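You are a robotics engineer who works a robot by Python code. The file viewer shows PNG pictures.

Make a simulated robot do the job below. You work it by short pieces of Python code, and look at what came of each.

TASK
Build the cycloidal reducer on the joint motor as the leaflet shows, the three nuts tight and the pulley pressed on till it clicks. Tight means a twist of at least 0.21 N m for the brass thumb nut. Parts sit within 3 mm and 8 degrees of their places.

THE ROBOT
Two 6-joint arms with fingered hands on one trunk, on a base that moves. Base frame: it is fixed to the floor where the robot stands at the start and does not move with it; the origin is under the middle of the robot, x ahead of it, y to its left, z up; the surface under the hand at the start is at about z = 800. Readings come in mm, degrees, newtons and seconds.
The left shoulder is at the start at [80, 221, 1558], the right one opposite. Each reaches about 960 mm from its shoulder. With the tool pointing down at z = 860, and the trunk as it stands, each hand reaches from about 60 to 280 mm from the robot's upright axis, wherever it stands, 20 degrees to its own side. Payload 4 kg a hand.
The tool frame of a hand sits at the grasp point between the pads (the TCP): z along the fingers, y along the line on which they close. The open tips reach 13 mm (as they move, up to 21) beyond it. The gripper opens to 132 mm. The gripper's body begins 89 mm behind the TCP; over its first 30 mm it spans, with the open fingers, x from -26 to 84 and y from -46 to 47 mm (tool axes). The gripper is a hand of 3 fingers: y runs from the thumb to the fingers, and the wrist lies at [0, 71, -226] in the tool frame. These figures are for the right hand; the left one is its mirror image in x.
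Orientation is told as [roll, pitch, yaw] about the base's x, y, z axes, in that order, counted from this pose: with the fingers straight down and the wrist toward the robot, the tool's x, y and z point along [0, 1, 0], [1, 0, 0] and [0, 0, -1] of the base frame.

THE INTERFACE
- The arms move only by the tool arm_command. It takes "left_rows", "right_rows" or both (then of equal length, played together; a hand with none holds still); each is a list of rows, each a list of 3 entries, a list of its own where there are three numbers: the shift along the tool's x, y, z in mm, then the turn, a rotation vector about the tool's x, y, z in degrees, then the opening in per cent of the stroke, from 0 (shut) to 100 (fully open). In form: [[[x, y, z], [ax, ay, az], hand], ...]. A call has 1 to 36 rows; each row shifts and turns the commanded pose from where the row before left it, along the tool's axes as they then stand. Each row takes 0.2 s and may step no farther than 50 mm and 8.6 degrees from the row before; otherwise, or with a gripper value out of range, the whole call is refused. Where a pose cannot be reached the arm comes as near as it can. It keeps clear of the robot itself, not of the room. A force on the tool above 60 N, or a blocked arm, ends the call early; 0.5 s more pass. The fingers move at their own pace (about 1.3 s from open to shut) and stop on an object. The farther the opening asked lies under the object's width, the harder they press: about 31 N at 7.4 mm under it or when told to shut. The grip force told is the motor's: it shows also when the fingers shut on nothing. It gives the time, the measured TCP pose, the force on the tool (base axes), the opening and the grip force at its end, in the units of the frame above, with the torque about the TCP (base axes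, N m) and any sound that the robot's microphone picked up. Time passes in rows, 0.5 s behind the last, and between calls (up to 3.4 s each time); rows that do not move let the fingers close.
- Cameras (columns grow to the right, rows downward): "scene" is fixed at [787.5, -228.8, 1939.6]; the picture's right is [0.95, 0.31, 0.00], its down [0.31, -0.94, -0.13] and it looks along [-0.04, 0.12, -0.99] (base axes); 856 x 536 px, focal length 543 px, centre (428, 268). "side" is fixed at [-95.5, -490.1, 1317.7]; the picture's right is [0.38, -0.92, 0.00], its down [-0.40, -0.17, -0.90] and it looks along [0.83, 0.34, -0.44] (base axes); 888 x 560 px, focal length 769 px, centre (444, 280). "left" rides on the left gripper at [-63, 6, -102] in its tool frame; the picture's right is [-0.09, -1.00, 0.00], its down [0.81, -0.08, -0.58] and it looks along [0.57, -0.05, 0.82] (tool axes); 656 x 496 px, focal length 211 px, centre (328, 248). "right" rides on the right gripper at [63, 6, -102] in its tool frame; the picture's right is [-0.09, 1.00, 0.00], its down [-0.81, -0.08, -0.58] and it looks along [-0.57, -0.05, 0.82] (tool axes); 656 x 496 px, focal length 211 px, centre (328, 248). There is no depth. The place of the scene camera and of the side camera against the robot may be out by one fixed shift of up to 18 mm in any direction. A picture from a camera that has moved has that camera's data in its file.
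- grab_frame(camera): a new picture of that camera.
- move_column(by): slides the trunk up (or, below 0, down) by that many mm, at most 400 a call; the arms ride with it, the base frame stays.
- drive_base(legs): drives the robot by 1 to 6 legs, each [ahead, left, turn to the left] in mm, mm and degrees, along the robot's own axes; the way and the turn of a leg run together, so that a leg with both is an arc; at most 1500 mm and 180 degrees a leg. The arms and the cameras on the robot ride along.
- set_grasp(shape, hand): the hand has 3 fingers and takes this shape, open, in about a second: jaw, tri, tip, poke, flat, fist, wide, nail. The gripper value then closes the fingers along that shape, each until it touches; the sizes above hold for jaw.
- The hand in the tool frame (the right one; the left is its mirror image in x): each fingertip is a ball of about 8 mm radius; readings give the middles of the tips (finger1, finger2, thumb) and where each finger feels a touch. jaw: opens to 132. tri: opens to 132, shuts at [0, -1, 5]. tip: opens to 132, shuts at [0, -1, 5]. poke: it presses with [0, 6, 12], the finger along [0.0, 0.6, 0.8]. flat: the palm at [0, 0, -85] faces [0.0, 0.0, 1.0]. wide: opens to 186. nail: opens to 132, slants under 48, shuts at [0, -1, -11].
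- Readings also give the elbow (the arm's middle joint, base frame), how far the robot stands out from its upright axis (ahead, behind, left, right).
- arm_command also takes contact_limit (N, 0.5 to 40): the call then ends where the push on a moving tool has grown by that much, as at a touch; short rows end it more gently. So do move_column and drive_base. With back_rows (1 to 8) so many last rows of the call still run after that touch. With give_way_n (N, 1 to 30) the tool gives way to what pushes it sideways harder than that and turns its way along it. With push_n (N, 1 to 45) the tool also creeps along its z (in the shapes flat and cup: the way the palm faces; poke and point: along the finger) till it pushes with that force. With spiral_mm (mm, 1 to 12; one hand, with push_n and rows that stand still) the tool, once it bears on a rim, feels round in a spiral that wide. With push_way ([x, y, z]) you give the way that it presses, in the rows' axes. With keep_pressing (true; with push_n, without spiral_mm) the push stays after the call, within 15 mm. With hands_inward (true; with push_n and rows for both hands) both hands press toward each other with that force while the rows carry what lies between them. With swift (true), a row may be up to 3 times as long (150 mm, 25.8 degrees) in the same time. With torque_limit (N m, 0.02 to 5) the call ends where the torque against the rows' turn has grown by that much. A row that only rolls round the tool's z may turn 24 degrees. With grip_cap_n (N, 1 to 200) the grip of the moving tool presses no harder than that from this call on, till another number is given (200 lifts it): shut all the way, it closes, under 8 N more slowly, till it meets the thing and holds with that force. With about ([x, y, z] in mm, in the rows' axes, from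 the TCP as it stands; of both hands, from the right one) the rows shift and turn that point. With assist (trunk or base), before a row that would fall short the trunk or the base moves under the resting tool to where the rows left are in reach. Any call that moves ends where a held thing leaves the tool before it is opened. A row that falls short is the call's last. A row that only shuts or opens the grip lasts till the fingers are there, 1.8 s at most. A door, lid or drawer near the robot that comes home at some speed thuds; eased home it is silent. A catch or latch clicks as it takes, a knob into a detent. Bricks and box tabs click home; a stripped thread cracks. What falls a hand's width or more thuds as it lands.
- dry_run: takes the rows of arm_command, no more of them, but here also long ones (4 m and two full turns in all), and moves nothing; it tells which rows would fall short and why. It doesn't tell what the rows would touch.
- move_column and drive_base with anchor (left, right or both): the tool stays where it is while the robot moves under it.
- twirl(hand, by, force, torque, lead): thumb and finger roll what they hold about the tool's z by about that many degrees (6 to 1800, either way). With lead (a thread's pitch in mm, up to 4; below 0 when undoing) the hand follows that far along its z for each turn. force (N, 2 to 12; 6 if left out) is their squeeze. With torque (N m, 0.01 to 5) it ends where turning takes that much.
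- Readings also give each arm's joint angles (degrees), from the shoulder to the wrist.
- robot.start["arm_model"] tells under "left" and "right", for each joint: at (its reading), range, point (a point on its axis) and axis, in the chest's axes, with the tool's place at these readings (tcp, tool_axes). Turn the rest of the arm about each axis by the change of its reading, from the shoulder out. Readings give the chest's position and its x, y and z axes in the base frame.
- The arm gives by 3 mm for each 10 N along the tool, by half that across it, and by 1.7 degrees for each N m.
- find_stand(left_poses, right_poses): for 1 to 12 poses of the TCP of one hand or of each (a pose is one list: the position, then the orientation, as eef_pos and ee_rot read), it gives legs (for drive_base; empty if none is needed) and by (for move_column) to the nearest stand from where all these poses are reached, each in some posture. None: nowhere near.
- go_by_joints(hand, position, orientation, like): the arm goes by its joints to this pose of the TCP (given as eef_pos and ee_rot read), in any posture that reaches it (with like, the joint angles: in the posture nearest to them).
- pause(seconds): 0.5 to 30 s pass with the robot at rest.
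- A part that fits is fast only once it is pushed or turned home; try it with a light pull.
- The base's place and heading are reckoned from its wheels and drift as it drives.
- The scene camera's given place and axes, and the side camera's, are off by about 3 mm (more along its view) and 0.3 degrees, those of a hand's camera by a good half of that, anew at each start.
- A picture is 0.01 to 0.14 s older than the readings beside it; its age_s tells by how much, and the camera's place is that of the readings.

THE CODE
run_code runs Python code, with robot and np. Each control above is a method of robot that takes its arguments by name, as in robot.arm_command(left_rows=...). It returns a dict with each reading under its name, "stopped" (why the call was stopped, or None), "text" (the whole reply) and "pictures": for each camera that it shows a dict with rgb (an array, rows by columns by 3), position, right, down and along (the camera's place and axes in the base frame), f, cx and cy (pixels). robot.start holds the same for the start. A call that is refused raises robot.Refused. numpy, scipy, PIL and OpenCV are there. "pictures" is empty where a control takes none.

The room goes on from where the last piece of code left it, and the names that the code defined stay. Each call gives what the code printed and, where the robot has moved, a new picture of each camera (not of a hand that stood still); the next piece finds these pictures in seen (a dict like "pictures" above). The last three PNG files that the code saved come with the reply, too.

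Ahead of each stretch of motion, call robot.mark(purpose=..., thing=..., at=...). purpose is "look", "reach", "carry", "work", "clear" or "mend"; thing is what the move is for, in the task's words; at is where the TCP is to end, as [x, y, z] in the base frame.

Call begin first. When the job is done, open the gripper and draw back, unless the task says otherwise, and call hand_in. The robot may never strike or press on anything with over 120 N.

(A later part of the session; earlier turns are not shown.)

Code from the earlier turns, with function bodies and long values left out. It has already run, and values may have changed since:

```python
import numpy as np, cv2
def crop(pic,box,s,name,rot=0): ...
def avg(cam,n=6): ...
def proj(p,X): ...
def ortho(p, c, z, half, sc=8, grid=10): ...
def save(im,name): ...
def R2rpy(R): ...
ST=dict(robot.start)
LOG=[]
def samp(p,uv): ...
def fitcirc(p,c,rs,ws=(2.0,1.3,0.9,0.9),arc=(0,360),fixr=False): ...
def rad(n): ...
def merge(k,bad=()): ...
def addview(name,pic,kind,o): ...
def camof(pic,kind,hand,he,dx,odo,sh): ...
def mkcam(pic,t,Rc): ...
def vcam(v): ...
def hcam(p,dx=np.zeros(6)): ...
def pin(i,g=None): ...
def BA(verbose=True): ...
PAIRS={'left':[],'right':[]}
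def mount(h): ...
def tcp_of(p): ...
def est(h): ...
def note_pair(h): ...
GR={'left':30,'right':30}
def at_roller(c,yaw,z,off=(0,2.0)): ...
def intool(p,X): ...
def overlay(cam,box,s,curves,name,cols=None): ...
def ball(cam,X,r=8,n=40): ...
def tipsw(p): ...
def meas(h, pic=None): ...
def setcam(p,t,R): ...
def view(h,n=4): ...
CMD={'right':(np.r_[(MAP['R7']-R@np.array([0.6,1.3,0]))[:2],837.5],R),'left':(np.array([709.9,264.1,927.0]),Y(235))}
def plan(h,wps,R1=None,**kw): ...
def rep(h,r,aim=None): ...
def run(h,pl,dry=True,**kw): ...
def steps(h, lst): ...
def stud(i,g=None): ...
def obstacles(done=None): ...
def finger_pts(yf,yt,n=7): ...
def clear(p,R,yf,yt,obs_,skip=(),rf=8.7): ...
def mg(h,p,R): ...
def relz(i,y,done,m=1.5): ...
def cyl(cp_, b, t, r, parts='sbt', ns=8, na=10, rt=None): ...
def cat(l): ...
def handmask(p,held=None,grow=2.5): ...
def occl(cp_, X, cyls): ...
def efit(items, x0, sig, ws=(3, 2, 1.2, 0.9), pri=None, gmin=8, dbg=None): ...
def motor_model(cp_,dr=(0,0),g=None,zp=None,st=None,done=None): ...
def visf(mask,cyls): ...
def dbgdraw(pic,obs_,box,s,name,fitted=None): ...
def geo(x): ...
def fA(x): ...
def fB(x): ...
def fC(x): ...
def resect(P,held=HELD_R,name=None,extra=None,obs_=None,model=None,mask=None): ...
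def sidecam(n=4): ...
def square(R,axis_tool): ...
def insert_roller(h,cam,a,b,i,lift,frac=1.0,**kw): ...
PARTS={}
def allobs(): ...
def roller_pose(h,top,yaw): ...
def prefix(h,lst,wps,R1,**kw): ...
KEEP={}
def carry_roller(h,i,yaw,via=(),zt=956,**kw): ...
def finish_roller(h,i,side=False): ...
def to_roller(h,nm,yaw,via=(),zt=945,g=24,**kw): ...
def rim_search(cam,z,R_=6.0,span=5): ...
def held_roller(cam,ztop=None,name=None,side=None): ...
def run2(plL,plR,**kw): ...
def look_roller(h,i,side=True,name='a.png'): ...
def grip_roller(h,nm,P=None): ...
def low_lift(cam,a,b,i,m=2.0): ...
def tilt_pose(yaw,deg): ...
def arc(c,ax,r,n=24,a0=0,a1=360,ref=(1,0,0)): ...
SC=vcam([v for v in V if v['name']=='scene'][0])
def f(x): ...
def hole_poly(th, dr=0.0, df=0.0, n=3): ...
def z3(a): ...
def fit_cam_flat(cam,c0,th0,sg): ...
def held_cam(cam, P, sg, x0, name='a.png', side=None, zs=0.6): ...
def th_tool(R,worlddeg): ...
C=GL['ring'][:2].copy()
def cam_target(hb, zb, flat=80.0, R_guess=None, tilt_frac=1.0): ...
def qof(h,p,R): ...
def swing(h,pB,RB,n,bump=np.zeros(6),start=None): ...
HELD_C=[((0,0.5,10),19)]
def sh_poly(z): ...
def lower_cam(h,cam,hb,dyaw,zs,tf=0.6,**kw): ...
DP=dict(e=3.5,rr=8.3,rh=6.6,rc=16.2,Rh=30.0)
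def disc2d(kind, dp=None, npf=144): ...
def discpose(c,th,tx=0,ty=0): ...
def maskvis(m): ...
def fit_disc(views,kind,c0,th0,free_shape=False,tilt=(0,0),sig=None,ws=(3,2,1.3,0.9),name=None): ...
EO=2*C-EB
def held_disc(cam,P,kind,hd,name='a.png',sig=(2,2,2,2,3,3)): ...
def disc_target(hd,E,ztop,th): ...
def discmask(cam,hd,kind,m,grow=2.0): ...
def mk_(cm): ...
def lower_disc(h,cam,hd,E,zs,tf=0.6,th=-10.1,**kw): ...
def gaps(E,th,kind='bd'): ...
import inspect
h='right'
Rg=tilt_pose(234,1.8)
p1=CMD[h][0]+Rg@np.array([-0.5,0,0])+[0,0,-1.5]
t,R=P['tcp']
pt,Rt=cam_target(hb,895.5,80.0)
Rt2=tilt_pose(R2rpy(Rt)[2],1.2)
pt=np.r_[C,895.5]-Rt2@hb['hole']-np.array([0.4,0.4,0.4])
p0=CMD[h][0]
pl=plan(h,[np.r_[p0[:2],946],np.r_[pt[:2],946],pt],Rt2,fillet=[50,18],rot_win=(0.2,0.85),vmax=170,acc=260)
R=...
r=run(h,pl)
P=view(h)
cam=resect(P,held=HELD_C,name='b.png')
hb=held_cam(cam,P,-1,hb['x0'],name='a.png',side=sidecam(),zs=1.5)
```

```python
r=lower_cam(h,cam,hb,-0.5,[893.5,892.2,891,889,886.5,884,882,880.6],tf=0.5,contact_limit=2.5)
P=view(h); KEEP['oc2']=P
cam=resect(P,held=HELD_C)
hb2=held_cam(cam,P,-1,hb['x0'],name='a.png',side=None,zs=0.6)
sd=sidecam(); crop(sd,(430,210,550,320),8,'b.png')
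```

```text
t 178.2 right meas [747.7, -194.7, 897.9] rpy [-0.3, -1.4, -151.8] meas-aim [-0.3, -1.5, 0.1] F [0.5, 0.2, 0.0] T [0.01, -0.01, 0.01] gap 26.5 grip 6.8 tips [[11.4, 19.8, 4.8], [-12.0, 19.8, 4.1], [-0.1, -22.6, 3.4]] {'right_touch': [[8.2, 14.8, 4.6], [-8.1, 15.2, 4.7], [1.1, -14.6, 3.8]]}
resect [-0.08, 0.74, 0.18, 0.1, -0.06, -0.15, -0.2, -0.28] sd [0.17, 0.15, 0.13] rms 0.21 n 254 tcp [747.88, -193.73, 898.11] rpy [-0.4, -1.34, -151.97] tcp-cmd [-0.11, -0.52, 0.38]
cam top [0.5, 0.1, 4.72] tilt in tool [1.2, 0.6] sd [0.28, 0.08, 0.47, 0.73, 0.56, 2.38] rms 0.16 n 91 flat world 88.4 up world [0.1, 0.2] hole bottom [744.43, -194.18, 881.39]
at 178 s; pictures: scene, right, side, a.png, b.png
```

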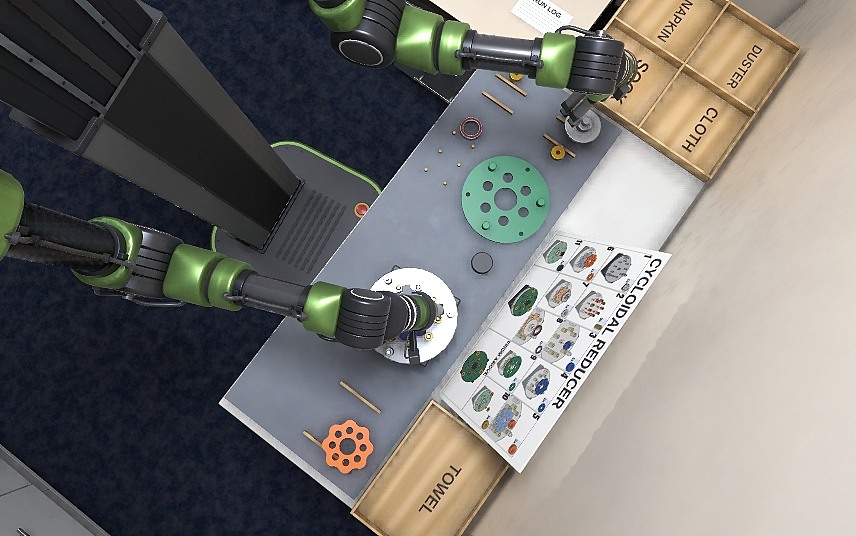

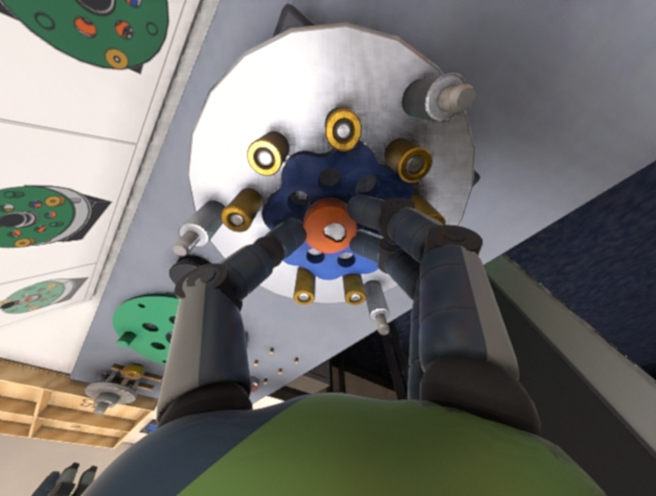

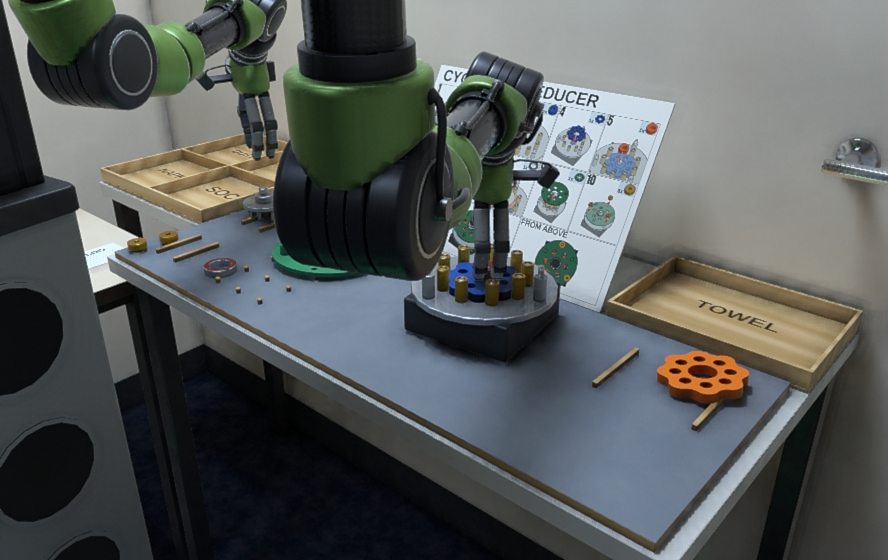

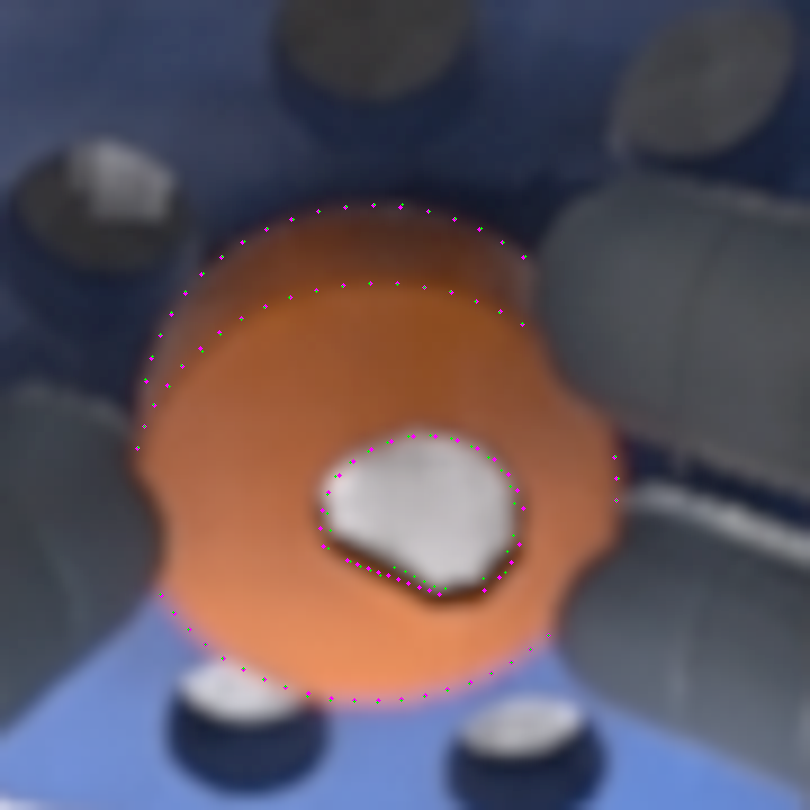

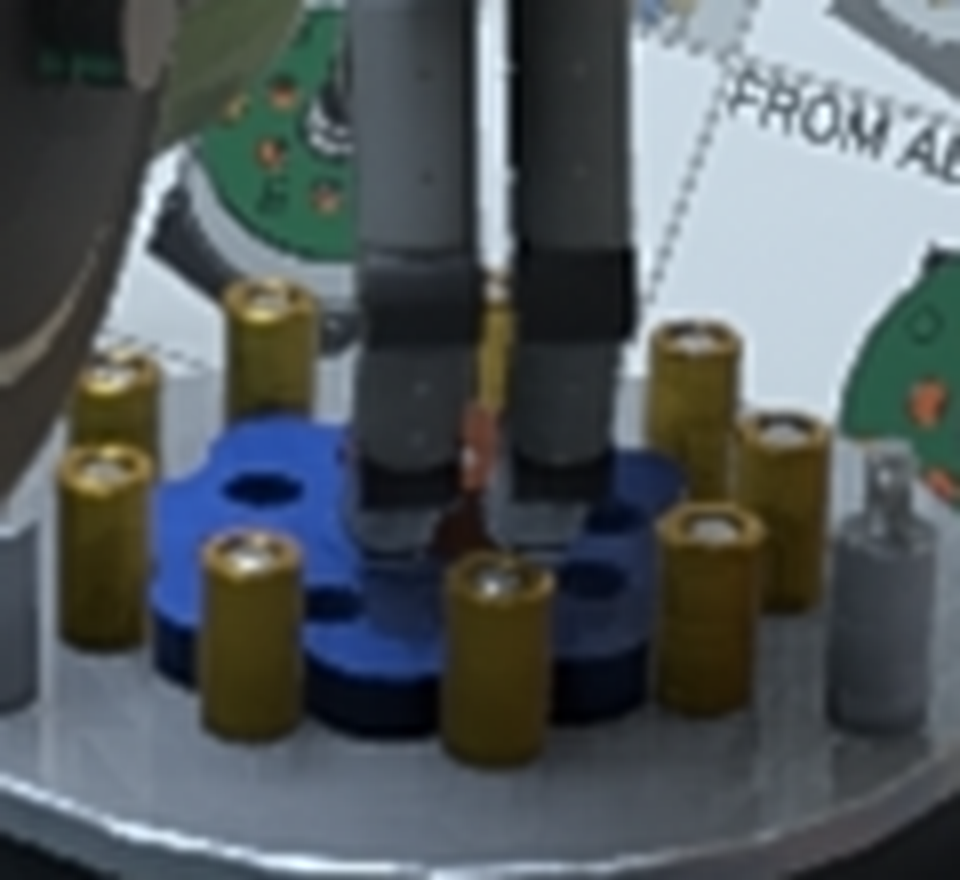

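```python
for nm in ['cS','S1','SC','PB','PO','PC']:
    o=globals()[nm]; print(nm,type(o),list(o.keys()) if isinstance(o,dict) else '', np.round(o['position'],1) if isinstance(o,dict) else '')
print(list(KEEP.keys()))
print(DP)
sd=sidecam(8); crop(sd,(640,330,770,440),9,'a.png')
```

```text
cS <class 'dict'> ['position', 'right', 'down', 'along', 'f', 'cx', 'cy', 'age_s', 'rgb'] [ -89.7 -489.3 1304.6]
S1 <class 'dict'> ['position', 'right', 'down', 'along', 'f', 'cx', 'cy', 'age_s', 'rgb', '_f', '_id', '_s', '_sid'] [ -89.7 -489.3 1304.6]
SC <class 'dict'> ['position', 'right', 'down', 'along', 'f', 'cx', 'cy', 'age_s', 'rgb', '_f', '_id', '_s', '_sid'] [ 790.6 -218.8 1925.3]
PB <class 'dict'> ['position', 'right', 'down', 'along', 'f', 'cx', 'cy', 'age_s', 'rgb', 'hand', 'tips', 'cmd', 'tcp'] [ 478.6 -428.9 1025.5]
PO <class 'dict'> ['position', 'right', 'down', 'along', 'f', 'cx', 'cy', 'age_s', 'rgb', 'hand', 'tips', 'cmd', 'tcp'] [ 627.9 -369.9  940.6]
PC <class 'dict'> ['position', 'right', 'down', 'along', 'f', 'cx', 'cy', 'age_s', 'rgb', 'hand', 'tips', 'cmd', 'tcp'] [ 890.6  320.3 1046.1]
['R8', 'R9', 'R1', 'R2', 'R3', 'R5', 'R4', 'R6', 'oc0', 'oc1', 'oc2']
{'e': 3.38, 'rr': 8.5, 'rh': 6.62, 'rc': 16.02, 'Rh': 30.0}
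at 178 s; pictures: a.png
```

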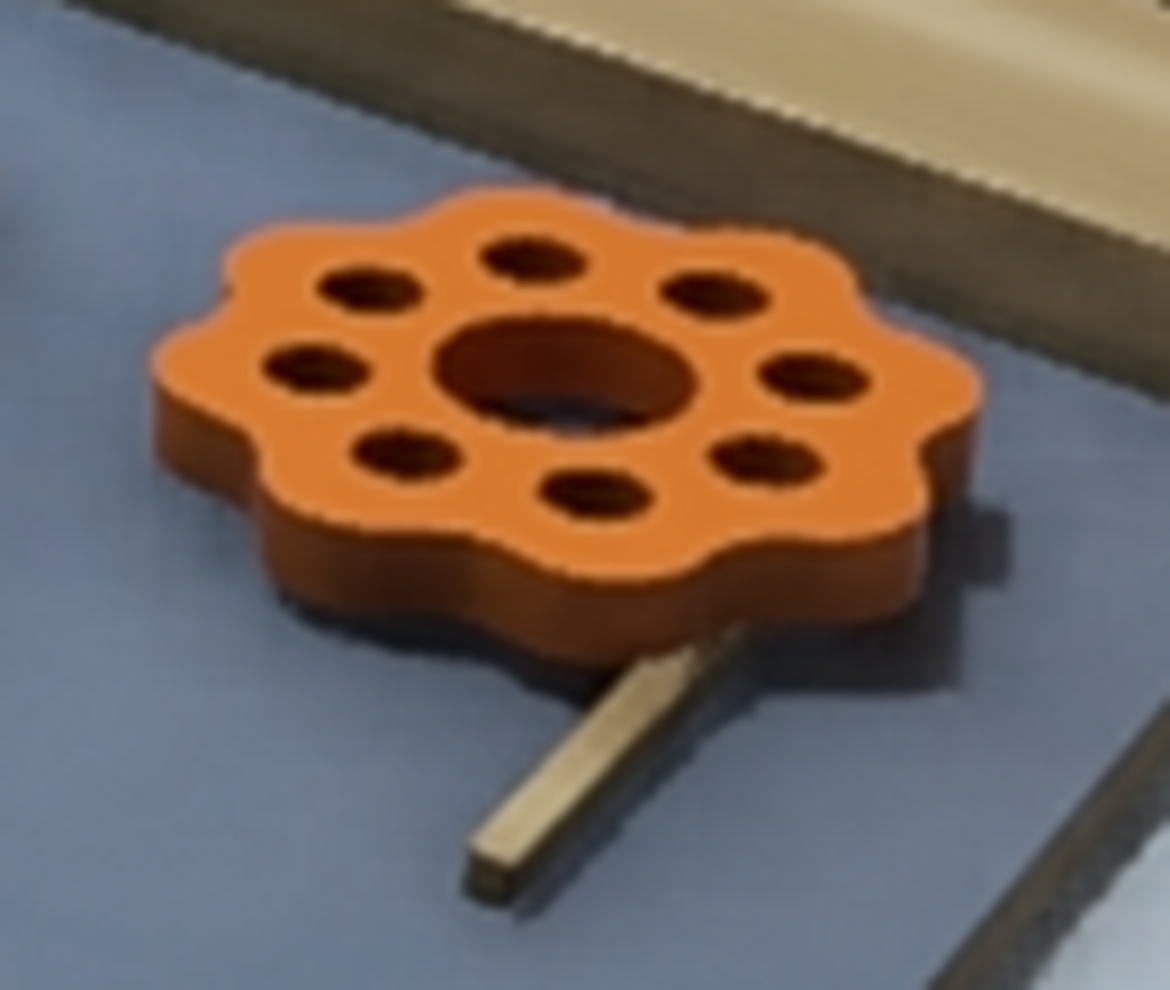

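```python
def scenecam(n=6):
    q={k:v for k,v in SC.items() if not k.startswith('_')}; q['rgb']=avg('scene',n)['rgb']; return q
sc=scenecam(8)
# initial guess from the side picture: small-hole centres
uvs=np.array([[532,260],[715,295],[815,378],[767,460],[596,493],[408,453],[316,368],[372,290]])/9+[640,330]
from scipy.optimize import least_squares
def res(x):
    c,Q=discpose(x[:3],x[3],x[4],x[5]); a=-np.arange(8)*np.pi/4
    X=c+(30*np.stack([np.cos(a),np.sin(a),0*a],1))@Q.T
    return np.r_[(proj(sd,X)-uvs).ravel(),(x[2]-826)*0.3]
s=least_squares(res,[704,-474,826,12,0,0]); print(s.x,np.abs(s.fun).max())
x=s.x
od=fit_disc([(sd,None,0.3),(sc,None,0.3)],'od',x[:3],x[3],tilt=x[4:6],sig=[3,3,3,4,3,3],ws=(2,1.5,1,0.8),name='a.png')
c,Q=discpose(od[0],od[1],*od[2]); print('normal',Q[:,2],'tilt',np.degrees(np.arccos(Q[2,2])),'leans toward',np.degrees(np.arctan2(Q[1,2],Q[0,2])))
X,T,N=disc2d('od'); B=c+(X[:144]-[0,0,12])@Q.T; print('bottom z range',B[:,2].min(),B[:,2].max())
save(ortho(sc,c,812,100,4.5,20),'b.png')
```

```text
[ 708.8 -472.5  826.3   13.    -5.5    1.9] 0.20998636994988829
od centre [707.71, -472.58, 826.94] th 12.90 tilt [-5.65, 1.53] sd [0.29, 0.22, 0.36, 0.11, 0.11, 0.09] shape [0.0, 0.0, 0.0, 0.0, 0.0] cams [0.1, -0.1, 0.1, -0.1, 0.1, -0.1] rms 0.10 n 576
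normal [0.  0.1 1. ] tilt 5.853348037789797 leans toward 74.89168630021693
bottom z range 810.0826474622118 819.9318592729943
at 178 s; pictures: a.png, b.png
```

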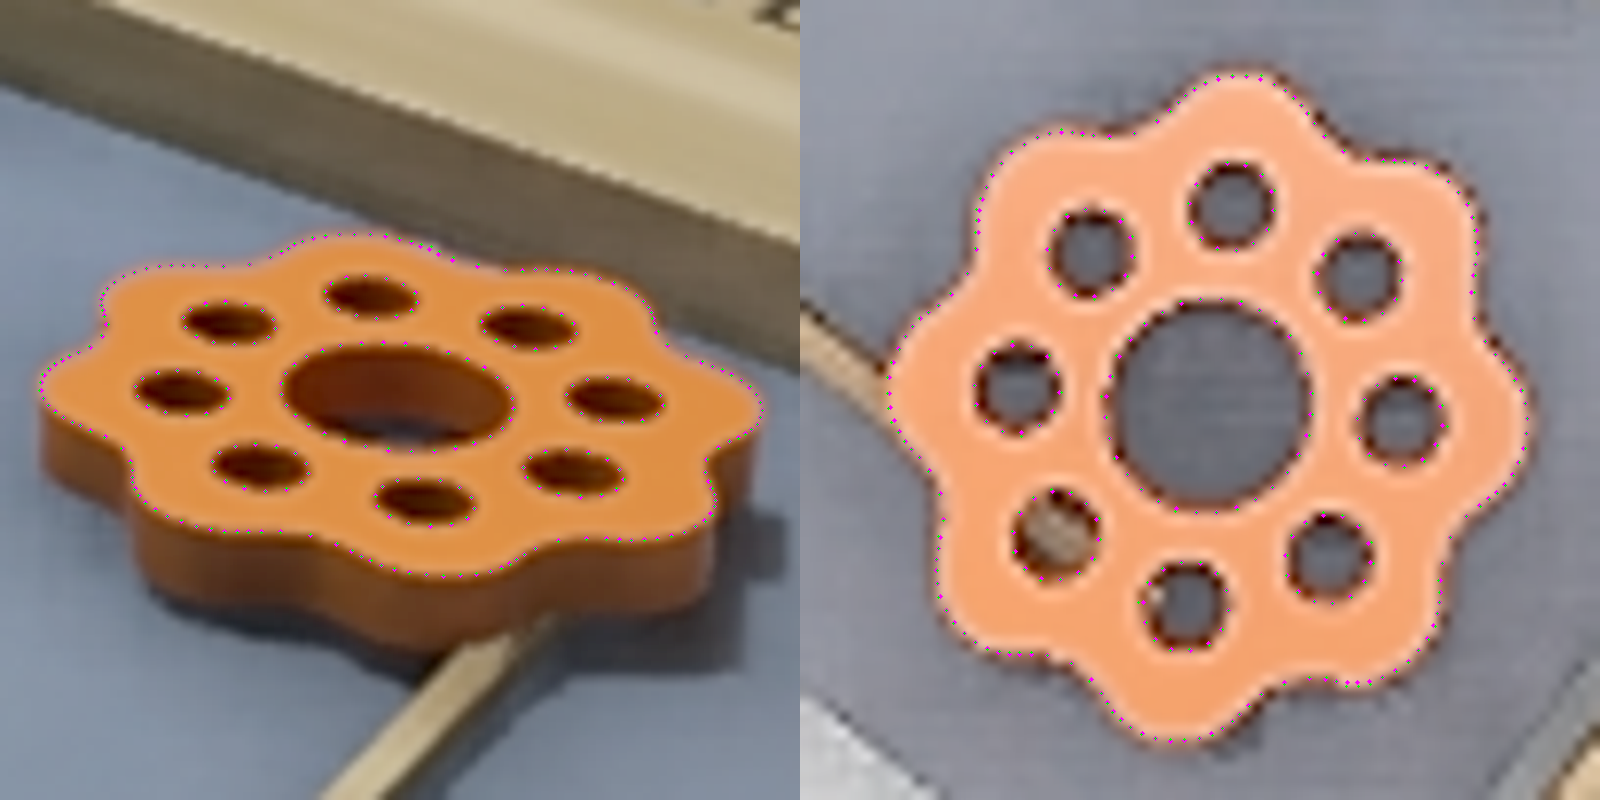

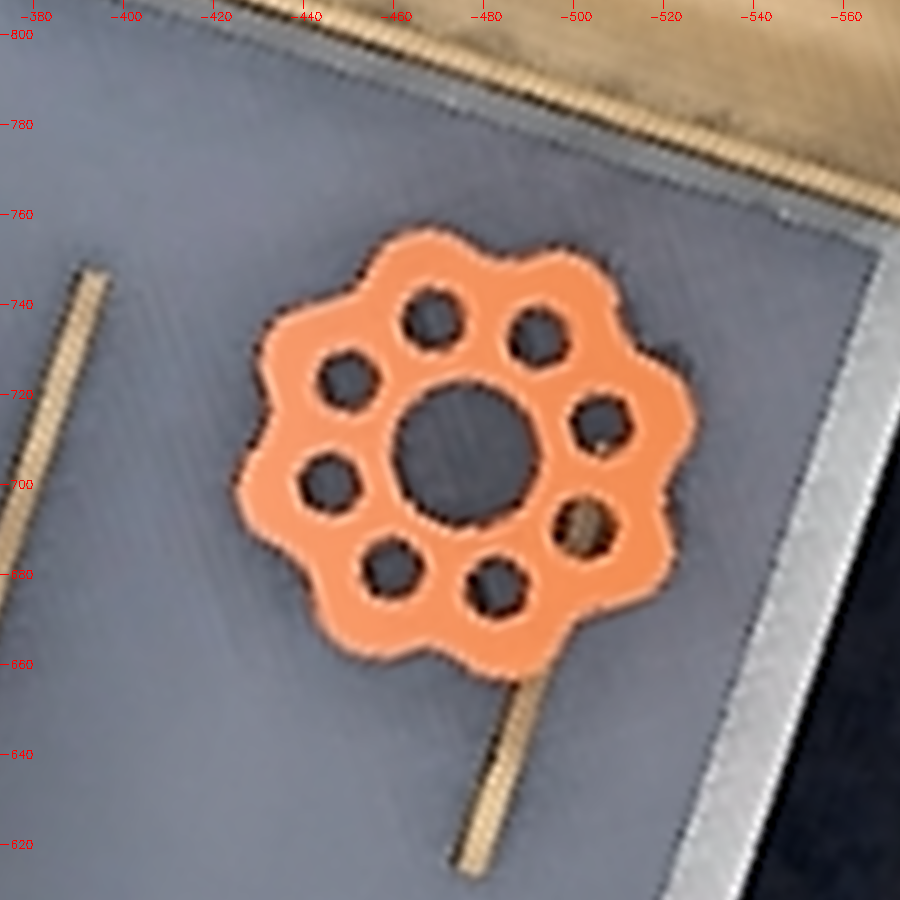

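```python
ODc,ODQ=discpose(od[0],od[1],*od[2])
def disc_grasp(c,Q,phi,off=(0,-2.4,5.0)):
    y=Q@np.array([np.cos(np.radians(phi)),np.sin(np.radians(phi)),0]); z=-Q[:,2]; x=np.cross(y,z); R=np.stack([x,y,z],1)
    return c-R@np.array(off),R
pg,Rg=disc_grasp(ODc,ODQ,202.5)
print(pg,R2rpy(Rg),mg(h,pg,Rg))
ph=pg-Rg[:,2]*28
p0,R0=CMD[h]
GR[h]=28
pl=plan(h,[np.r_[p0[:2],948],np.r_[ph[:2]+[3,25],948],ph],Rg,g=80,g_win=(0.25,0.75),fillet=[16,70],rot_win=(0.2,0.85),vmax=230)
GR[h]=0
for p,R,g in pl[0]:
    y=8+66*g/100
    print(np.round(p,1),round(g),'mg %.1f'%mg(h,p,R),clear(p,R,y,-y-1,allobs(),skip=('shaft',)))
for k,r_ in LOG[-40:]:
    if r_.get('right_eef_pos') is not None: print(r_['time_s'],r_['right_eef_pos'],r_['right_ee_rot'],r_['right_ft_force'],r_['right_finger_gap'],r_['right_gripper_force'],r_['right_fingertips'],r_.get('right_touch'),r_.get('stopped'))
```

```text
[ 705.9 -473.5  832.1] [   3.7   -4.5 -144.8] 42.14460423238732
[ 748.  -193.2  904. ] 28 mg 19.4 (np.float64(6.885409995516799), 'q7')
[ 748.  -193.2  921.4] 28 mg 18.4 (np.float64(17.70734137298474), 'q3')
[ 746.8 -200.8  944.9] 28 mg 18.6 (np.float64(35.56223045249661), 'q6')
[ 741.8 -233.6  948. ] 34 mg 24.2 (np.float64(24.373524867989875), 't2')
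[ 736.  -271.9  948. ] 42 mg 30.9 (np.float64(33.78378195214846), 't2')
[ 729.8 -313.2  948. ] 50 mg 37.6 (np.float64(38.65519982746822), 't2')
[ 723.3 -355.5  948. ] 58 mg 34.4 (np.float64(61.89211340764025), 't2')
[ 717.1 -396.7  946.3] 66 mg 31.4 (np.float64(93.13934154547225), 't2')
[ 711.9 -431.9  932. ] 74 mg 30.9 (np.float64(88.19094607587287), 'od')
[ 708.8 -453.8  907. ] 80 mg 32.8 (np.float64(62.35420866466637), 'od')
[ 707.4 -464.2  882.7] 80 mg 35.5 (np.float64(36.680103499461296), 'od')
[ 706.8 -469.   866. ] 80 mg 37.6 (np.float64(20.42743343224465), 'od')
[ 706.6 -470.7  860. ] 80 mg 38.3 (np.float64(14.912930088449414), 'od')
71.4 [539.9, -442.6, 923.3] [-0.1, 0.0, 85.1] [0.0, -0.3, 0.2] 51.6 0.0 [[12.0, 33.9, 5.0], [-11.3, 33.1, 5.7], [0.7, -35.0, 3.5]] None None
77.1 [539.8, -439.7, 924.0] [-0.1, 0.1, 85.1] [0.2, 0.0, 1.1] 51.6 0.0 [[12.0, 33.9, 5.0], [-11.3, 33.1, 5.7], [0.7, -35.0, 3.5]] None None
78.7 [539.9, -439.6, 924.0] [-0.1, 0.1, 85.1] [0.2, -0.1, -0.5] 51.6 0.0 [[12.0, 33.9, 5.0], [-11.3, 33.1, 5.7], [0.7, -35.0, 3.5]] None None
83.8 [539.8, -440.4, 922.7] [-0.1, 0.0, 85.1] [-0.5, -0.3, 0.2] 51.6 0.1 [[12.0, 33.9, 5.0], [-11.3, 33.1, 5.7], [0.7, -35.0, 3.5]] None None
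86.4 [539.8, -440.4, 922.7] [-0.1, 0.0, 85.1] [-0.3, 0.4, -0.2] 51.6 0.1 [[12.0, 33.9, 5.0], [-11.3, 33.1, 5.7], [0.7, -35.0, 3.5]] None None
87.7 [539.8, -440.4, 922.7] [-0.1, 0.0, 85.1] [0.6, -0.2, 0.4] 51.6 0.1 [[12.0, 33.9, 5.0], [-11.3, 33.1, 5.7], [0.7, -35.0, 3.5]] None None
92.8 [539.8, -440.3, 922.6] [-0.1, 0.1, 85.1] [-0.5, -1.2, 1.2] 51.6 0.1 [[12.0, 33.9, 5.0], [-11.3, 33.1, 5.7], [0.7, -35.0, 3.5]] None None
94.6 [539.8, -440.3, 922.6] [-0.1, 0.1, 85.1] [0.7, 0.1, -0.4] 51.6 0.0 [[12.0, 33.9, 5.0], [-11.3, 33.1, 5.7], [0.7, -35.0, 3.5]] None None
99.6 [540.5, -440.8, 923.9] [-0.1, 0.0, 85.1] [0.2, -0.4, 0.0] 51.6 0.0 [[12.0, 33.9, 5.0], [-11.3, 33.1, 5.7], [0.7, -35.0, 3.5]] None None
101.8 [540.4, -440.7, 923.9] [-0.1, 0.0, 85.1] [0.3, 0.3, -0.2] 51.6 0.0 [[12.0, 33.9, 5.0], [-11.3, 33.1, 5.7], [0.7, -35.0, 3.5]] None None
103.4 [540.5, -440.8, 923.9] [-0.1, 0.0, 85.1] [0.0, 0.0, -0.3] 51.6 0.1 [[12.0, 33.9, 5.0], [-11.3, 33.1, 5.7], [0.7, -35.0, 3.5]] None None
108.7 [539.9, -439.1, 923.5] [-0.1, 0.1, 85.1] [0.2, -0.3, 0.2] 51.6 0.0 [[12.0, 33.9, 5.0], [-11.3, 33.1, 5.7], [0.7, -35.0, 3.5]] None None
110.7 [539.9, -439.1, 923.5] [-0.1, 0.1, 85.1] [0.3, -0.4, 0.3] 51.6 0.0 [[12.0, 33.9, 5.0], [-11.3, 33.1, 5.7], [0.7, -35.0, 3.5]] None None
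116.9 [540.6, -440.8, 922.4] [-0.1, 0.0, 85.1] [-0.1, 0.5, -0.4] 51.6 0.1 [[12.0, 33.9, 5.0], [-11.3, 33.1, 5.7], [0.7, -35.0, 3.5]] None None
119.5 [540.7, -440.9, 922.4] [-0.1, 0.0, 85.1] [0.3, -0.6, -0.1] 51.6 0.1 [[12.0, 33.9, 5.0], [-11.3, 33.1, 5.7], [0.7, -35.0, 3.5]] None None
120.9 [540.6, -440.8, 922.4] [-0.1, 0.0, 85.1] [-0.6, -0.1, -0.6] 51.6 0.1 [[12.0, 33.9, 5.0], [-11.3, 33.1, 5.7], [0.7, -35.0, 3.5]] None None
124.3 [540.5, -440.4, 922.6] [-0.1, 0.0, 85.1] [0.2, -0.2, -0.3] 51.6 0.0 [[12.0, 33.9, 5.0], [-11.3, 33.1, 5.7], [0.7, -35.0, 3.5]] None None
126.0 [540.8, -440.4, 922.5] [-0.1, 0.0, 85.1] [-0.2, 0.5, -0.1] 51.6 0.0 [[12.0, 33.9, 5.0], [-11.3, 33.1, 5.7], [0.7, -35.0, 3.5]] None None
128.7 [540.8, -440.6, 922.5] [-0.1, 0.0, 85.1] [0.1, -0.5, 0.1] 51.6 0.0 [[12.0, 33.9, 5.0], [-11.3, 33.1, 5.7], [0.7, -35.0, 3.5]] None None
130.8 [540.6, -440.8, 922.4] [-0.1, 0.0, 85.1] [0.3, -0.2, -0.6] 51.6 0.1 [[12.0, 33.9, 5.0], [-11.3, 33.1, 5.7], [0.7, -35.0, 3.5]] None None
132.2 [540.6, -440.8, 922.4] [-0.1, 0.0, 85.1] [-0.2, 0.2, 0.5] 51.6 0.0 [[12.0, 33.9, 5.0], [-11.3, 33.1, 5.7], [0.7, -35.0, 3.5]] None None
137.0 [543.2, -331.5, 826.8] [0.1, -1.1, 85.0] [-1.2, -2.8, 6.0] 49.0 0.1 [[11.7, 31.9, 5.1], [-12.4, 31.9, 5.6], [-0.2, -34.3, 3.9]] [None, None, [-0.5, -36.7, 14.5]] None
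138.3 [540.3, -328.2, 826.5] [0.1, -1.7, 85.1] [0.2, 0.9, 1.2] 31.1 5.1 [[11.8, 21.1, 3.5], [-12.2, 22.7, 5.2], [-0.1, -21.9, 2.9]] [[7.0, 15.2, 3.6], [-8.1, 15.7, 3.9], [-1.5, -17.2, 6.0]] None
139.9 [541.9, -328.5, 888.7] [0.1, -1.7, 85.1] [-0.5, -0.9, 0.7] 28.9 4.6 [[11.8, 19.3, 4.1], [-11.9, 21.3, 5.7], [-0.1, -21.9, 2.9]] [[6.4, 14.9, 3.7], [-7.3, 15.3, 5.3], [-0.1, -14.2, 3.7]] None
147.1 [742.3, -191.5, 912.3] [1.6, -0.7, -91.6] [-0.5, -0.1, 0.5] 26.6 5.8 [[11.9, 20.3, 4.7], [-11.9, 21.3, 5.7], [0.2, -20.4, 3.3]] [[7.2, 14.9, 4.8], [-7.7, 15.9, 5.0], [-0.1, -13.9, 4.2]] None
148.9 [740.6, -191.7, 900.6] [0.7, -1.0, -92.5] [-1.2, -0.9, 0.7] 26.6 4.9 [[11.9, 20.3, 4.7], [-11.9, 21.3, 5.7], [0.2, -20.4, 3.3]] [[7.2, 15.4, 4.6], [-7.9, 16.1, 5.4], [0.4, -13.8, 4.1]] None
150.1 [741.3, -191.9, 900.1] [0.7, -1.0, -92.5] [0.0, 0.0, -0.6] 36.6 0.0 [[12.4, 26.7, 4.9], [-12.4, 25.9, 5.0], [-0.5, -27.1, 3.9]] None None
153.7 [555.9, -431.4, 826.6] [-0.1, -0.9, -132.4] [-0.2, 0.3, -0.3] 107.8 0.1 [[11.6, 60.6, 6.1], [-12.2, 60.5, 6.3], [0.2, -61.8, 5.1]] None None
155.0 [557.5, -431.7, 826.2] [0.0, -0.6, -132.4] [1.3, 2.0, 1.4] 85.5 13.7 [[12.7, 50.8, 5.4], [-11.8, 49.3, 4.6], [-0.7, -52.5, 4.2]] [[12.2, 45.4, 5.2], [-11.7, 44.1, 4.4], [1.7, -47.9, 5.6]] None
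156.2 [558.1, -432.8, 849.3] [-0.1, -0.9, -132.5] [-0.7, -0.1, -0.1] 85.3 13.6 [[12.7, 50.8, 5.4], [-11.8, 49.3, 4.6], [0.2, -50.9, 3.9]] [[12.4, 45.5, 5.1], [-11.6, 45.0, 5.2], [1.7, -44.9, 3.6]] None
160.4 [740.8, -194.4, 917.7] [-0.2, -1.1, -144.1] [-0.2, 0.4, -0.4] 84.9 13.9 [[12.7, 50.8, 5.4], [-11.8, 49.3, 4.6], [0.2, -50.9, 3.9]] [[12.0, 45.5, 4.8], [-11.5, 45.6, 4.9], [0.1, -45.1, 3.9]] None
162.4 [738.6, -194.3, 913.8] [0.0, -0.6, -144.6] [-1.1, -0.2, 0.3] 85.0 14.0 [[11.8, 52.0, 5.7], [-11.8, 49.3, 4.6], [0.2, -50.9, 3.9]] [[11.9, 46.2, 5.5], [-12.6, 44.8, 5.4], [0.1, -45.0, 5.3]] stopped in row 7 (right hand): the force on the tool changed by as much as was asked; the commanded pose now lies on the row's line, as far along as the tool got
163.9 [738.5, -194.6, 913.9] [0.4, -0.7, -144.6] [-0.1, -0.1, -0.9] 84.5 14.0 [[11.8, 52.0, 5.7], [-11.7, 51.4, 4.9], [0.2, -50.9, 3.9]] [[12.2, 45.4, 4.4], [-12.2, 43.9, 5.2], [0.0, -44.8, 5.8]] stopped in row 5 (right hand): the force on the tool changed by as much as was asked; the commanded pose now lies on the row's line, as far along as the tool got
165.2 [738.7, -194.5, 913.5] [0.5, -0.5, -144.6] [-0.9, -0.3, 3.5] 84.5 13.9 [[11.8, 52.0, 5.7], [-11.7, 51.4, 4.9], [0.2, -50.9, 3.9]] [[11.8, 46.0, 4.2], [-11.5, 44.7, 4.7], [-1.0, -47.3, 6.1]] None
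166.5 [740.1, -193.8, 914.4] [0.5, -0.6, -144.6] [-0.3, 0.2, -0.3] 95.3 0.0 [[11.8, 56.3, 4.2], [-12.3, 56.0, 4.7], [0.6, -56.8, 4.2]] None None
169.1 [626.5, -328.9, 851.9] [-0.1, -1.8, -126.0] [0.8, -0.8, -0.5] 47.7 0.0 [[12.1, 30.8, 4.7], [-11.8, 30.7, 5.2], [0.0, -33.1, 3.9]] None None
170.9 [625.2, -328.1, 828.5] [-0.2, -1.7, -126.1] [1.2, 0.4, 0.1] 47.8 0.1 [[12.1, 30.8, 4.7], [-11.8, 30.7, 5.2], [0.0, -33.1, 3.9]] None None
172.7 [625.8, -327.5, 827.1] [-0.1, -1.6, -126.1] [-0.2, 1.2, 2.3] 27.3 6.8 [[11.4, 19.8, 4.8], [-12.0, 19.8, 4.1], [-0.1, -22.6, 3.4]] [[7.8, 13.8, 5.0], [-8.1, 14.7, 5.0], [1.4, -18.7, 7.2]] None
176.2 [747.7, -194.2, 911.9] [0.2, -1.4, -151.3] [0.6, 0.4, 0.5] 26.8 6.8 [[11.4, 19.8, 4.8], [-12.0, 19.8, 4.1], [-0.1, -22.6, 3.4]] [[8.8, 15.2, 5.7], [-8.2, 15.1, 5.5], [1.6, -15.7, 4.2]] None
178.2 [747.8, -194.7, 898.1] [-0.3, -1.4, -151.8] [0.5, 0.2, 0.0] 26.5 6.8 [[11.4, 19.8, 4.8], [-12.0, 19.8, 4.1], [-0.1, -22.6, 3.4]] [[8.2, 14.8, 4.6], [-8.1, 15.2, 4.7], [1.1, -14.6, 3.8]] None
at 178 s; pictures: none, as the robot has not moved
```

```python
robot.mark(purpose='clear',thing='orange cam',at=[float(x) for x in CMD[h][0]+[0,0,40]])
r=run(h,steps(h,[(None,None,28)]))
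P=view(h); KEEP['oc3']=P
cam=resect(P,held=HELD_C)
t,R=cam['tcp']
c_,rs_,e_=fitcirc(cam,np.r_[EO,891.6],[15.75]); print(c_,rs_,e_,EO)
crop(P,(230,140,430,300),6,'a.png')
```

```text
t 179.4 right meas [748.1, -195.4, 897.9] rpy [-0.7, -0.6, -76.0] meas-aim [0.1, -2.2, 0.1] F [0.3, 1.0, -0.5] T [-0.02, -0.04, -0.01] gap 37.2 grip 0.0 tips [[11.6, 26.7, 5.7], [-12.4, 26.0, 5.0], [-0.4, -27.1, 4.2]] {'left_mean force': [0.19, 0.06, -0.01], 'right_mean force': [-0.19, -0.16, -0.33]}
resect [-1.23, 0.11, 1.95, 0.01, 0.03, -0.13, 0.12, -0.08] sd [0.19, 0.2, 0.21] rms 0.26 n 121 tcp [746.91, -195.39, 899.78] rpy [-0.73, -0.54, -76.13] tcp-cmd [-1.07, -2.18, 2.05]
[ 748.8 -193.2  891.6] [np.float64(16.24303800310982)] 0.11206213131023338 [ 747.7 -193.6]
at 179 s; pictures: scene, right, side, a.png
```

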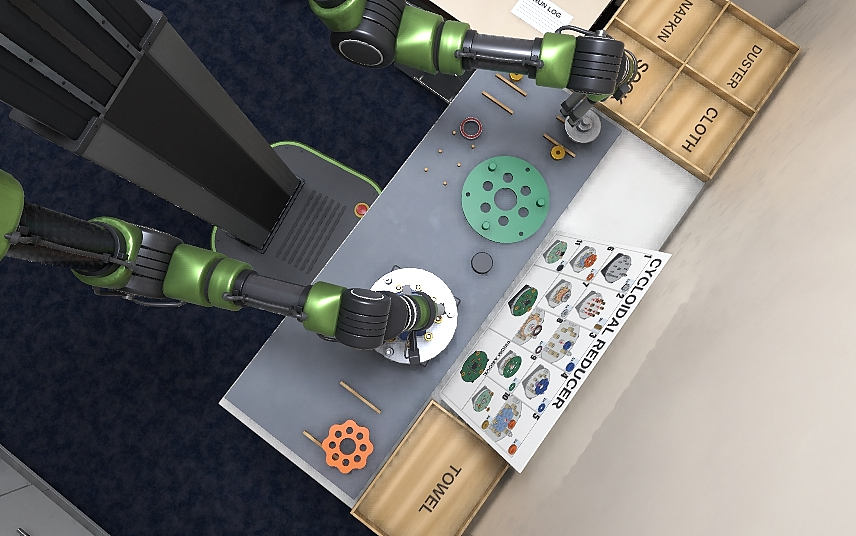

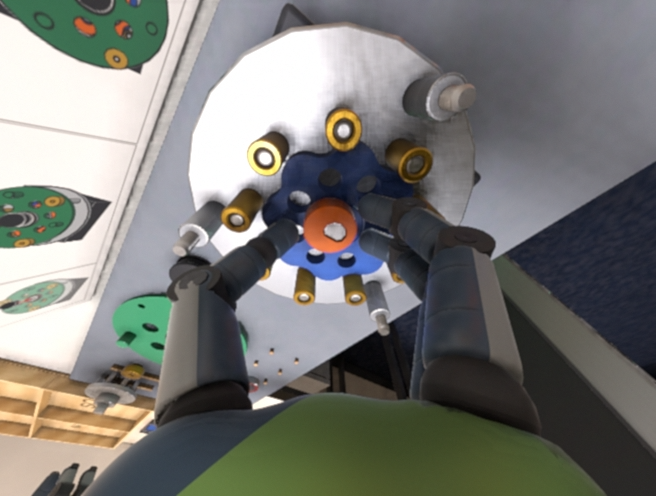

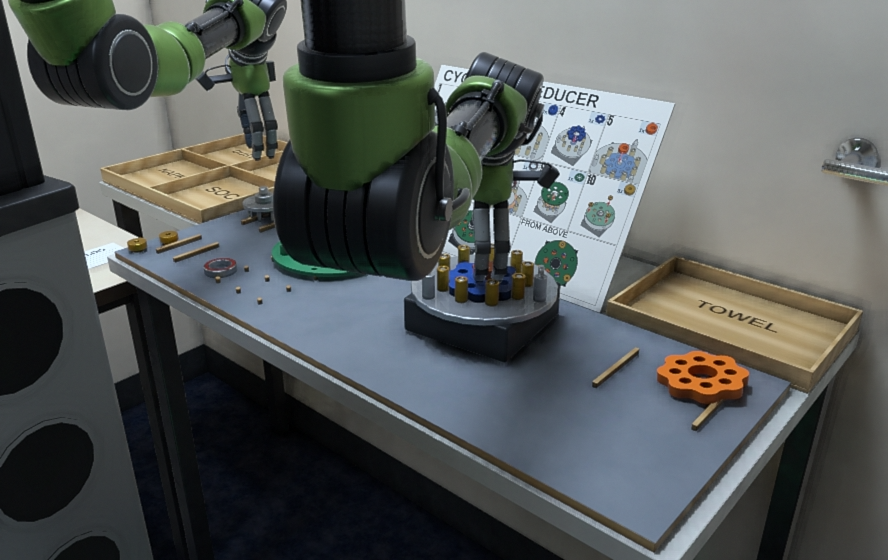

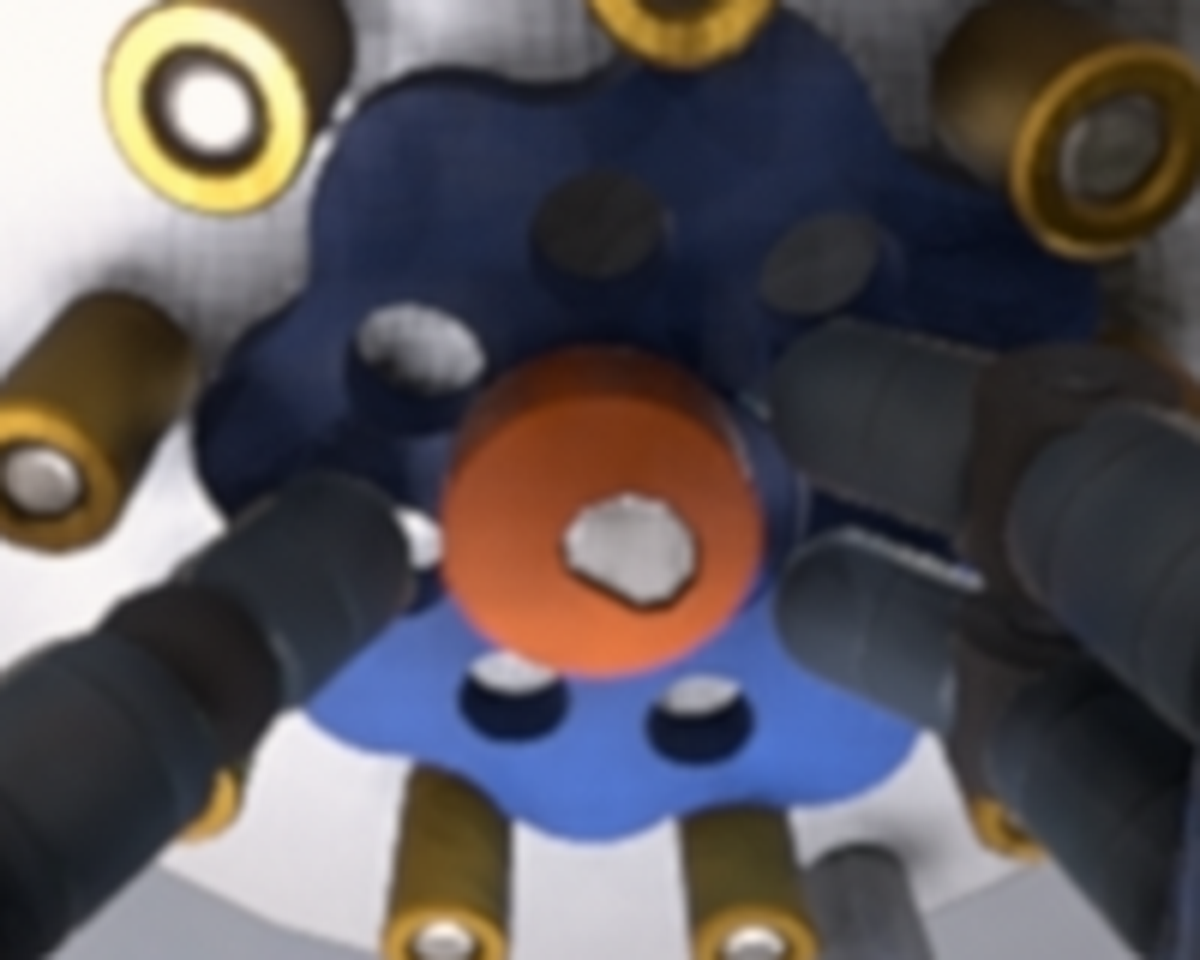

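```python
print(ST['right_ee_rot'])
import types
used=set()
def gl(code):
    s_=set(code.co_names)
    for k in code.co_consts:
        if isinstance(k,types.CodeType): s_|=gl(k)
    return s_
for n_,f_ in list(globals().items()):
    if isinstance(f_,types.FunctionType) and f_.__globals__ is globals():
        for u_ in gl(f_.__code__):
            if u_ in globals() and not isinstance(globals()[u_],(types.FunctionType,types.ModuleType,type)): used.add((u_,n_))
from collections import defaultdict
dd=defaultdict(list)
for u_,n_ in used: dd[u_].append(n_)
for u_ in sorted(dd): print(u_,sorted(dd[u_])[:8])
```

```text
[-0.3, -1.4, -151.8]
A0 ['mk']
AX ['roller_pose']
BASEKEYS ['rep']
C ['cam_target', 'lower_cam', 'sh_poly']
C0 ['fixed']
CMD ['carry_roller', 'finish_roller', 'grip_roller', 'insert_roller', 'lower_cam', 'lower_disc', 'plan', 'run']
DONE ['finish_roller', 'motor_model', 'obstacles']
DP ['disc2d', 'fit_disc']
EXTRA ['BA']
GL ['BA', 'allobs', 'geo', 'hcam', 'motor_model', 'obstacles', 'pin', 'stud']
GR ['_plan', 'grip_roller', 'lower_disc', 'prefix', 'run', 'run2', 'swing']
GROUPS ['BA']
HE ['BA', 'hcam', 'vcam']
JI ['qnow']
KEEP ['grip_roller']
LOG ['upd']
MAP ['BA', 'allobs', 'grip_roller', 'to_roller']
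MIR ['mount']
MOD ['aik', 'fk', 'ik', 'margin']
OV_G ['overlay']
P5 ['fA']
PAIRS ['mount', 'note_pair']
PARTS ['allobs', 'grip_roller']
PICOF ['held_roller', 'look_roller']
R0 ['R2rpy', 'rpy2R']
RAD ['rad']
RP ['gaps']
SC ['scenecam']
SIGP ['BA']
ST ['chest', 'pose', 'qnow', 'upd', 'view']
STUD ['motor_model', 'obstacles', 'stud']
T ['BA', 'R2rpy', '_plan', 'adj', 'aik', 'cam_target', 'camof', 'check']
TOP ['grip_roller', 'roller_pose']
TRAY ['allobs']
V ['BA', 'addview']
ZB ['grip_roller']
ZM ['allobs']
ZP ['allobs', 'insert_roller', 'low_lift', 'mk_', 'motor_model', 'obstacles']
ZT ['grip_roller', 'held_roller']
auto ['merge']
cL10 ['f']
cR0 ['fB']
cS ['fC', 'sidecam']
c_ ['z3']
cams ['mk']
man ['merge']
r_ ['BA', '_plan', 'cam_target', 'carry_roller', 'disc_target', 'f', 'fit_cam_flat', 'geo']
robot ['avg', 'carry_roller', 'est', 'finish_roller', 'meas', 'note_pair', 'run', 'run2']
sd ['res']
tg ['score', 'table']
uvs ['res']
x ['BA']
yaws ['table']
at 179 s; pictures: none, as the robot has not moved
```

```python
R0=np.array([[0,1,0],[1,0,0],[0,0,-1.]])
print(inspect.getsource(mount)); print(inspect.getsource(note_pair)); print(type(PAIRS), PAIRS[-2:] if isinstance(PAIRS,list) else {k:v[-2:] for k,v in PAIRS.items()})
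```

```text
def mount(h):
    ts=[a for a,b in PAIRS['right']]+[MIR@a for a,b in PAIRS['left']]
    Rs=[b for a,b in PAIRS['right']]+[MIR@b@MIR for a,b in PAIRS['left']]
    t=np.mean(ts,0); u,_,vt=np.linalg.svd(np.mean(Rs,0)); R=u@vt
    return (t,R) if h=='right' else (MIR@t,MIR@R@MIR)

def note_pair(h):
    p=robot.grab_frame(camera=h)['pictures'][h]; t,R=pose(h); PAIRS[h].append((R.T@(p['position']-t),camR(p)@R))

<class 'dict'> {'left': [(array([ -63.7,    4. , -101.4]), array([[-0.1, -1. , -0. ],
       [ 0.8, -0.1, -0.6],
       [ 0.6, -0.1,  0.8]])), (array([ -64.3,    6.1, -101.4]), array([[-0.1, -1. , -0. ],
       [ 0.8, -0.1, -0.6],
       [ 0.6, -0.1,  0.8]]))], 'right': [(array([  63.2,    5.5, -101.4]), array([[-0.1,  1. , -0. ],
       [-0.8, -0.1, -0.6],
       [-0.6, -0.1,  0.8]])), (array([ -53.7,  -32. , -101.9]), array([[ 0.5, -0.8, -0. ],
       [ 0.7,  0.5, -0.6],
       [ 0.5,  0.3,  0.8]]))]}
at 179 s; pictures: none, as the robot has not moved
```

```python
PAIRS['right'].pop(); print(mount('right')[0])
P=view(h); KEEP['oc3']=P; print(P['tcp'][0],R2rpy(P['tcp'][1]))
cam=resect(P,held=HELD_C)
for z in (891.0,891.6,892.5):
    cc,rs_,e_=fitcirc(cam,np.r_[EO,z],[15.75],arc=(-20,200)); print(z,cc,rs_,e_,EO)
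pg,Rg=disc_grasp(ODc,ODQ,202.5); ph=pg-Rg[:,2]*28; p0=CMD[h][0]
print(pg,R2rpy(Rg),R2rpy(CMD[h][1]),GR)
pl=plan(h,[np.r_[p0[:2],950],np.r_[ph[:2]+[3,25],950],ph],Rg,g=80,g_win=(0.25,0.75),fillet=[16,70],rot_win=(0.2,0.85),vmax=230)
for p,R,g in pl[0]:
    y=8+66*g/100
    print(np.round(p,1),round(g),'mg %.1f'%mg(h,p,R),clear(p,R,y,-y-1,allobs(),skip=('shaft',)))
```

```text
[  63.1    5.4 -102. ]
[ 747.8 -194.7  897.9] [  -0.3   -1.4 -151.8]
resect [-0.03, 0.94, -0.17, 0.04, -0.03, -0.18, -0.22, -0.32] sd [0.17, 0.15, 0.12] rms 0.21 n 255 tcp [747.97, -193.57, 897.71] rpy [-0.36, -1.38, -152.0] tcp-cmd [-0.02, -0.37, -0.02]
891.0 [ 747.3 -193.4  891. ] [np.float64(16.162644161636177)] 0.09919198263790106 [ 747.7 -193.6]
891.6 [ 747.4 -193.7  891.6] [np.float64(16.07932163647056)] 0.09866877328580342 [ 747.7 -193.6]
892.5 [ 747.6 -194.1  892.5] [np.float64(15.935966276981318)] 0.11206546895887085 [ 747.7 -193.6]
[ 705.9 -473.5  832.1] [   3.7   -4.5 -144.8] [  -0.3   -1.4 -152. ] {'left': np.float64(40.0), 'right': 28}
[ 748.  -193.2  903.2] 28 mg 19.4 (np.float64(6.319606716969128), 'q7')
[ 748.  -193.2  918.5] 28 mg 18.6 (np.float64(15.746807236987866), 'q3')
[ 747.7 -195.1  941.7] 28 mg 17.7 (np.float64(34.59477104414465), 'q3')
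[ 743.6 -222.3  950. ] 32 mg 22.1 (np.float64(30.35846705599067), 't2')
[ 738.3 -256.9  950. ] 39 mg 28.2 (np.float64(28.640234402438974), 't2')
[ 732.6 -294.8  950. ] 47 mg 34.7 (np.float64(36.68533907835993), 't2')
[ 726.6 -334.2  950. ] 54 mg 35.7 (np.float64(49.300493741254684), 't2')
[ 720.6 -373.7  950. ] 61 mg 32.7 (np.float64(76.06762923364889), 't2')
[ 714.9 -411.1  944.8] 69 mg 30.6 (99, '')
[ 710.7 -440.3  926.6] 76 mg 31.0 (np.float64(83.02620582969762), 'od')
[ 708.3 -457.2  902.1] 80 mg 33.3 (np.float64(56.686957701994444), 'od')
[ 707.3 -465.2  880. ] 80 mg 35.8 (np.float64(33.917552167822066), 'od')
[ 706.8 -469.2  865.2] 80 mg 37.7 (np.float64(19.715199943892582), 'od')
[ 706.6 -470.7  860. ] 80 mg 38.3 (np.float64(14.912930088449414), 'od')
at 179 s; pictures: none, as the robot has not moved
```

```python
robot.mark(purpose='reach',thing='orange disc',at=[float(x) for x in pg])
r=run(h,pl)
P=view(h); KEEP['od0']=P; cam=hcam(P); cam['tcp']=P['tcp']; t,R=P['tcp']
hd0=dict(c=R.T@(ODc-t),Q=R.T@ODQ); print('expected',hd0['c'])
hd=held_disc(cam,P,'od',hd0,name='a.png')
sd=sidecam(); crop(sd,(400,220,560,350),6,'b.png')
```

```text
t 182.6 right meas [705.9, -471.0, 858.9] rpy [3.7, -4.3, -144.8] meas-aim [-0.8, -0.3, -1.0] F [-0.3, -0.2, 0.2] T [0.0, -0.01, 0.0] gap 106.4 grip 0.1 tips [[11.6, 61.0, 4.7], [-11.0, 59.5, 6.2], [0.4, -61.3, 4.9]] 
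expected [ 0.3 -3.  31.9]
od centre [707.09, -472.16, 825.96] th 12.88 tilt [-5.43, 1.82] sd [0.04, 0.04, 0.11, 0.07, 0.15, 0.15] shape [0.0, 0.0, 0.0, 0.0, 0.0] cams [0.0, -0.0, 0.0] rms 0.10 n 286
in tool [-0.49, -2.82, 32.87] tilt in tool [0.31, -0.34]
at 183 s; pictures: scene, right, side, a.png, b.png
```

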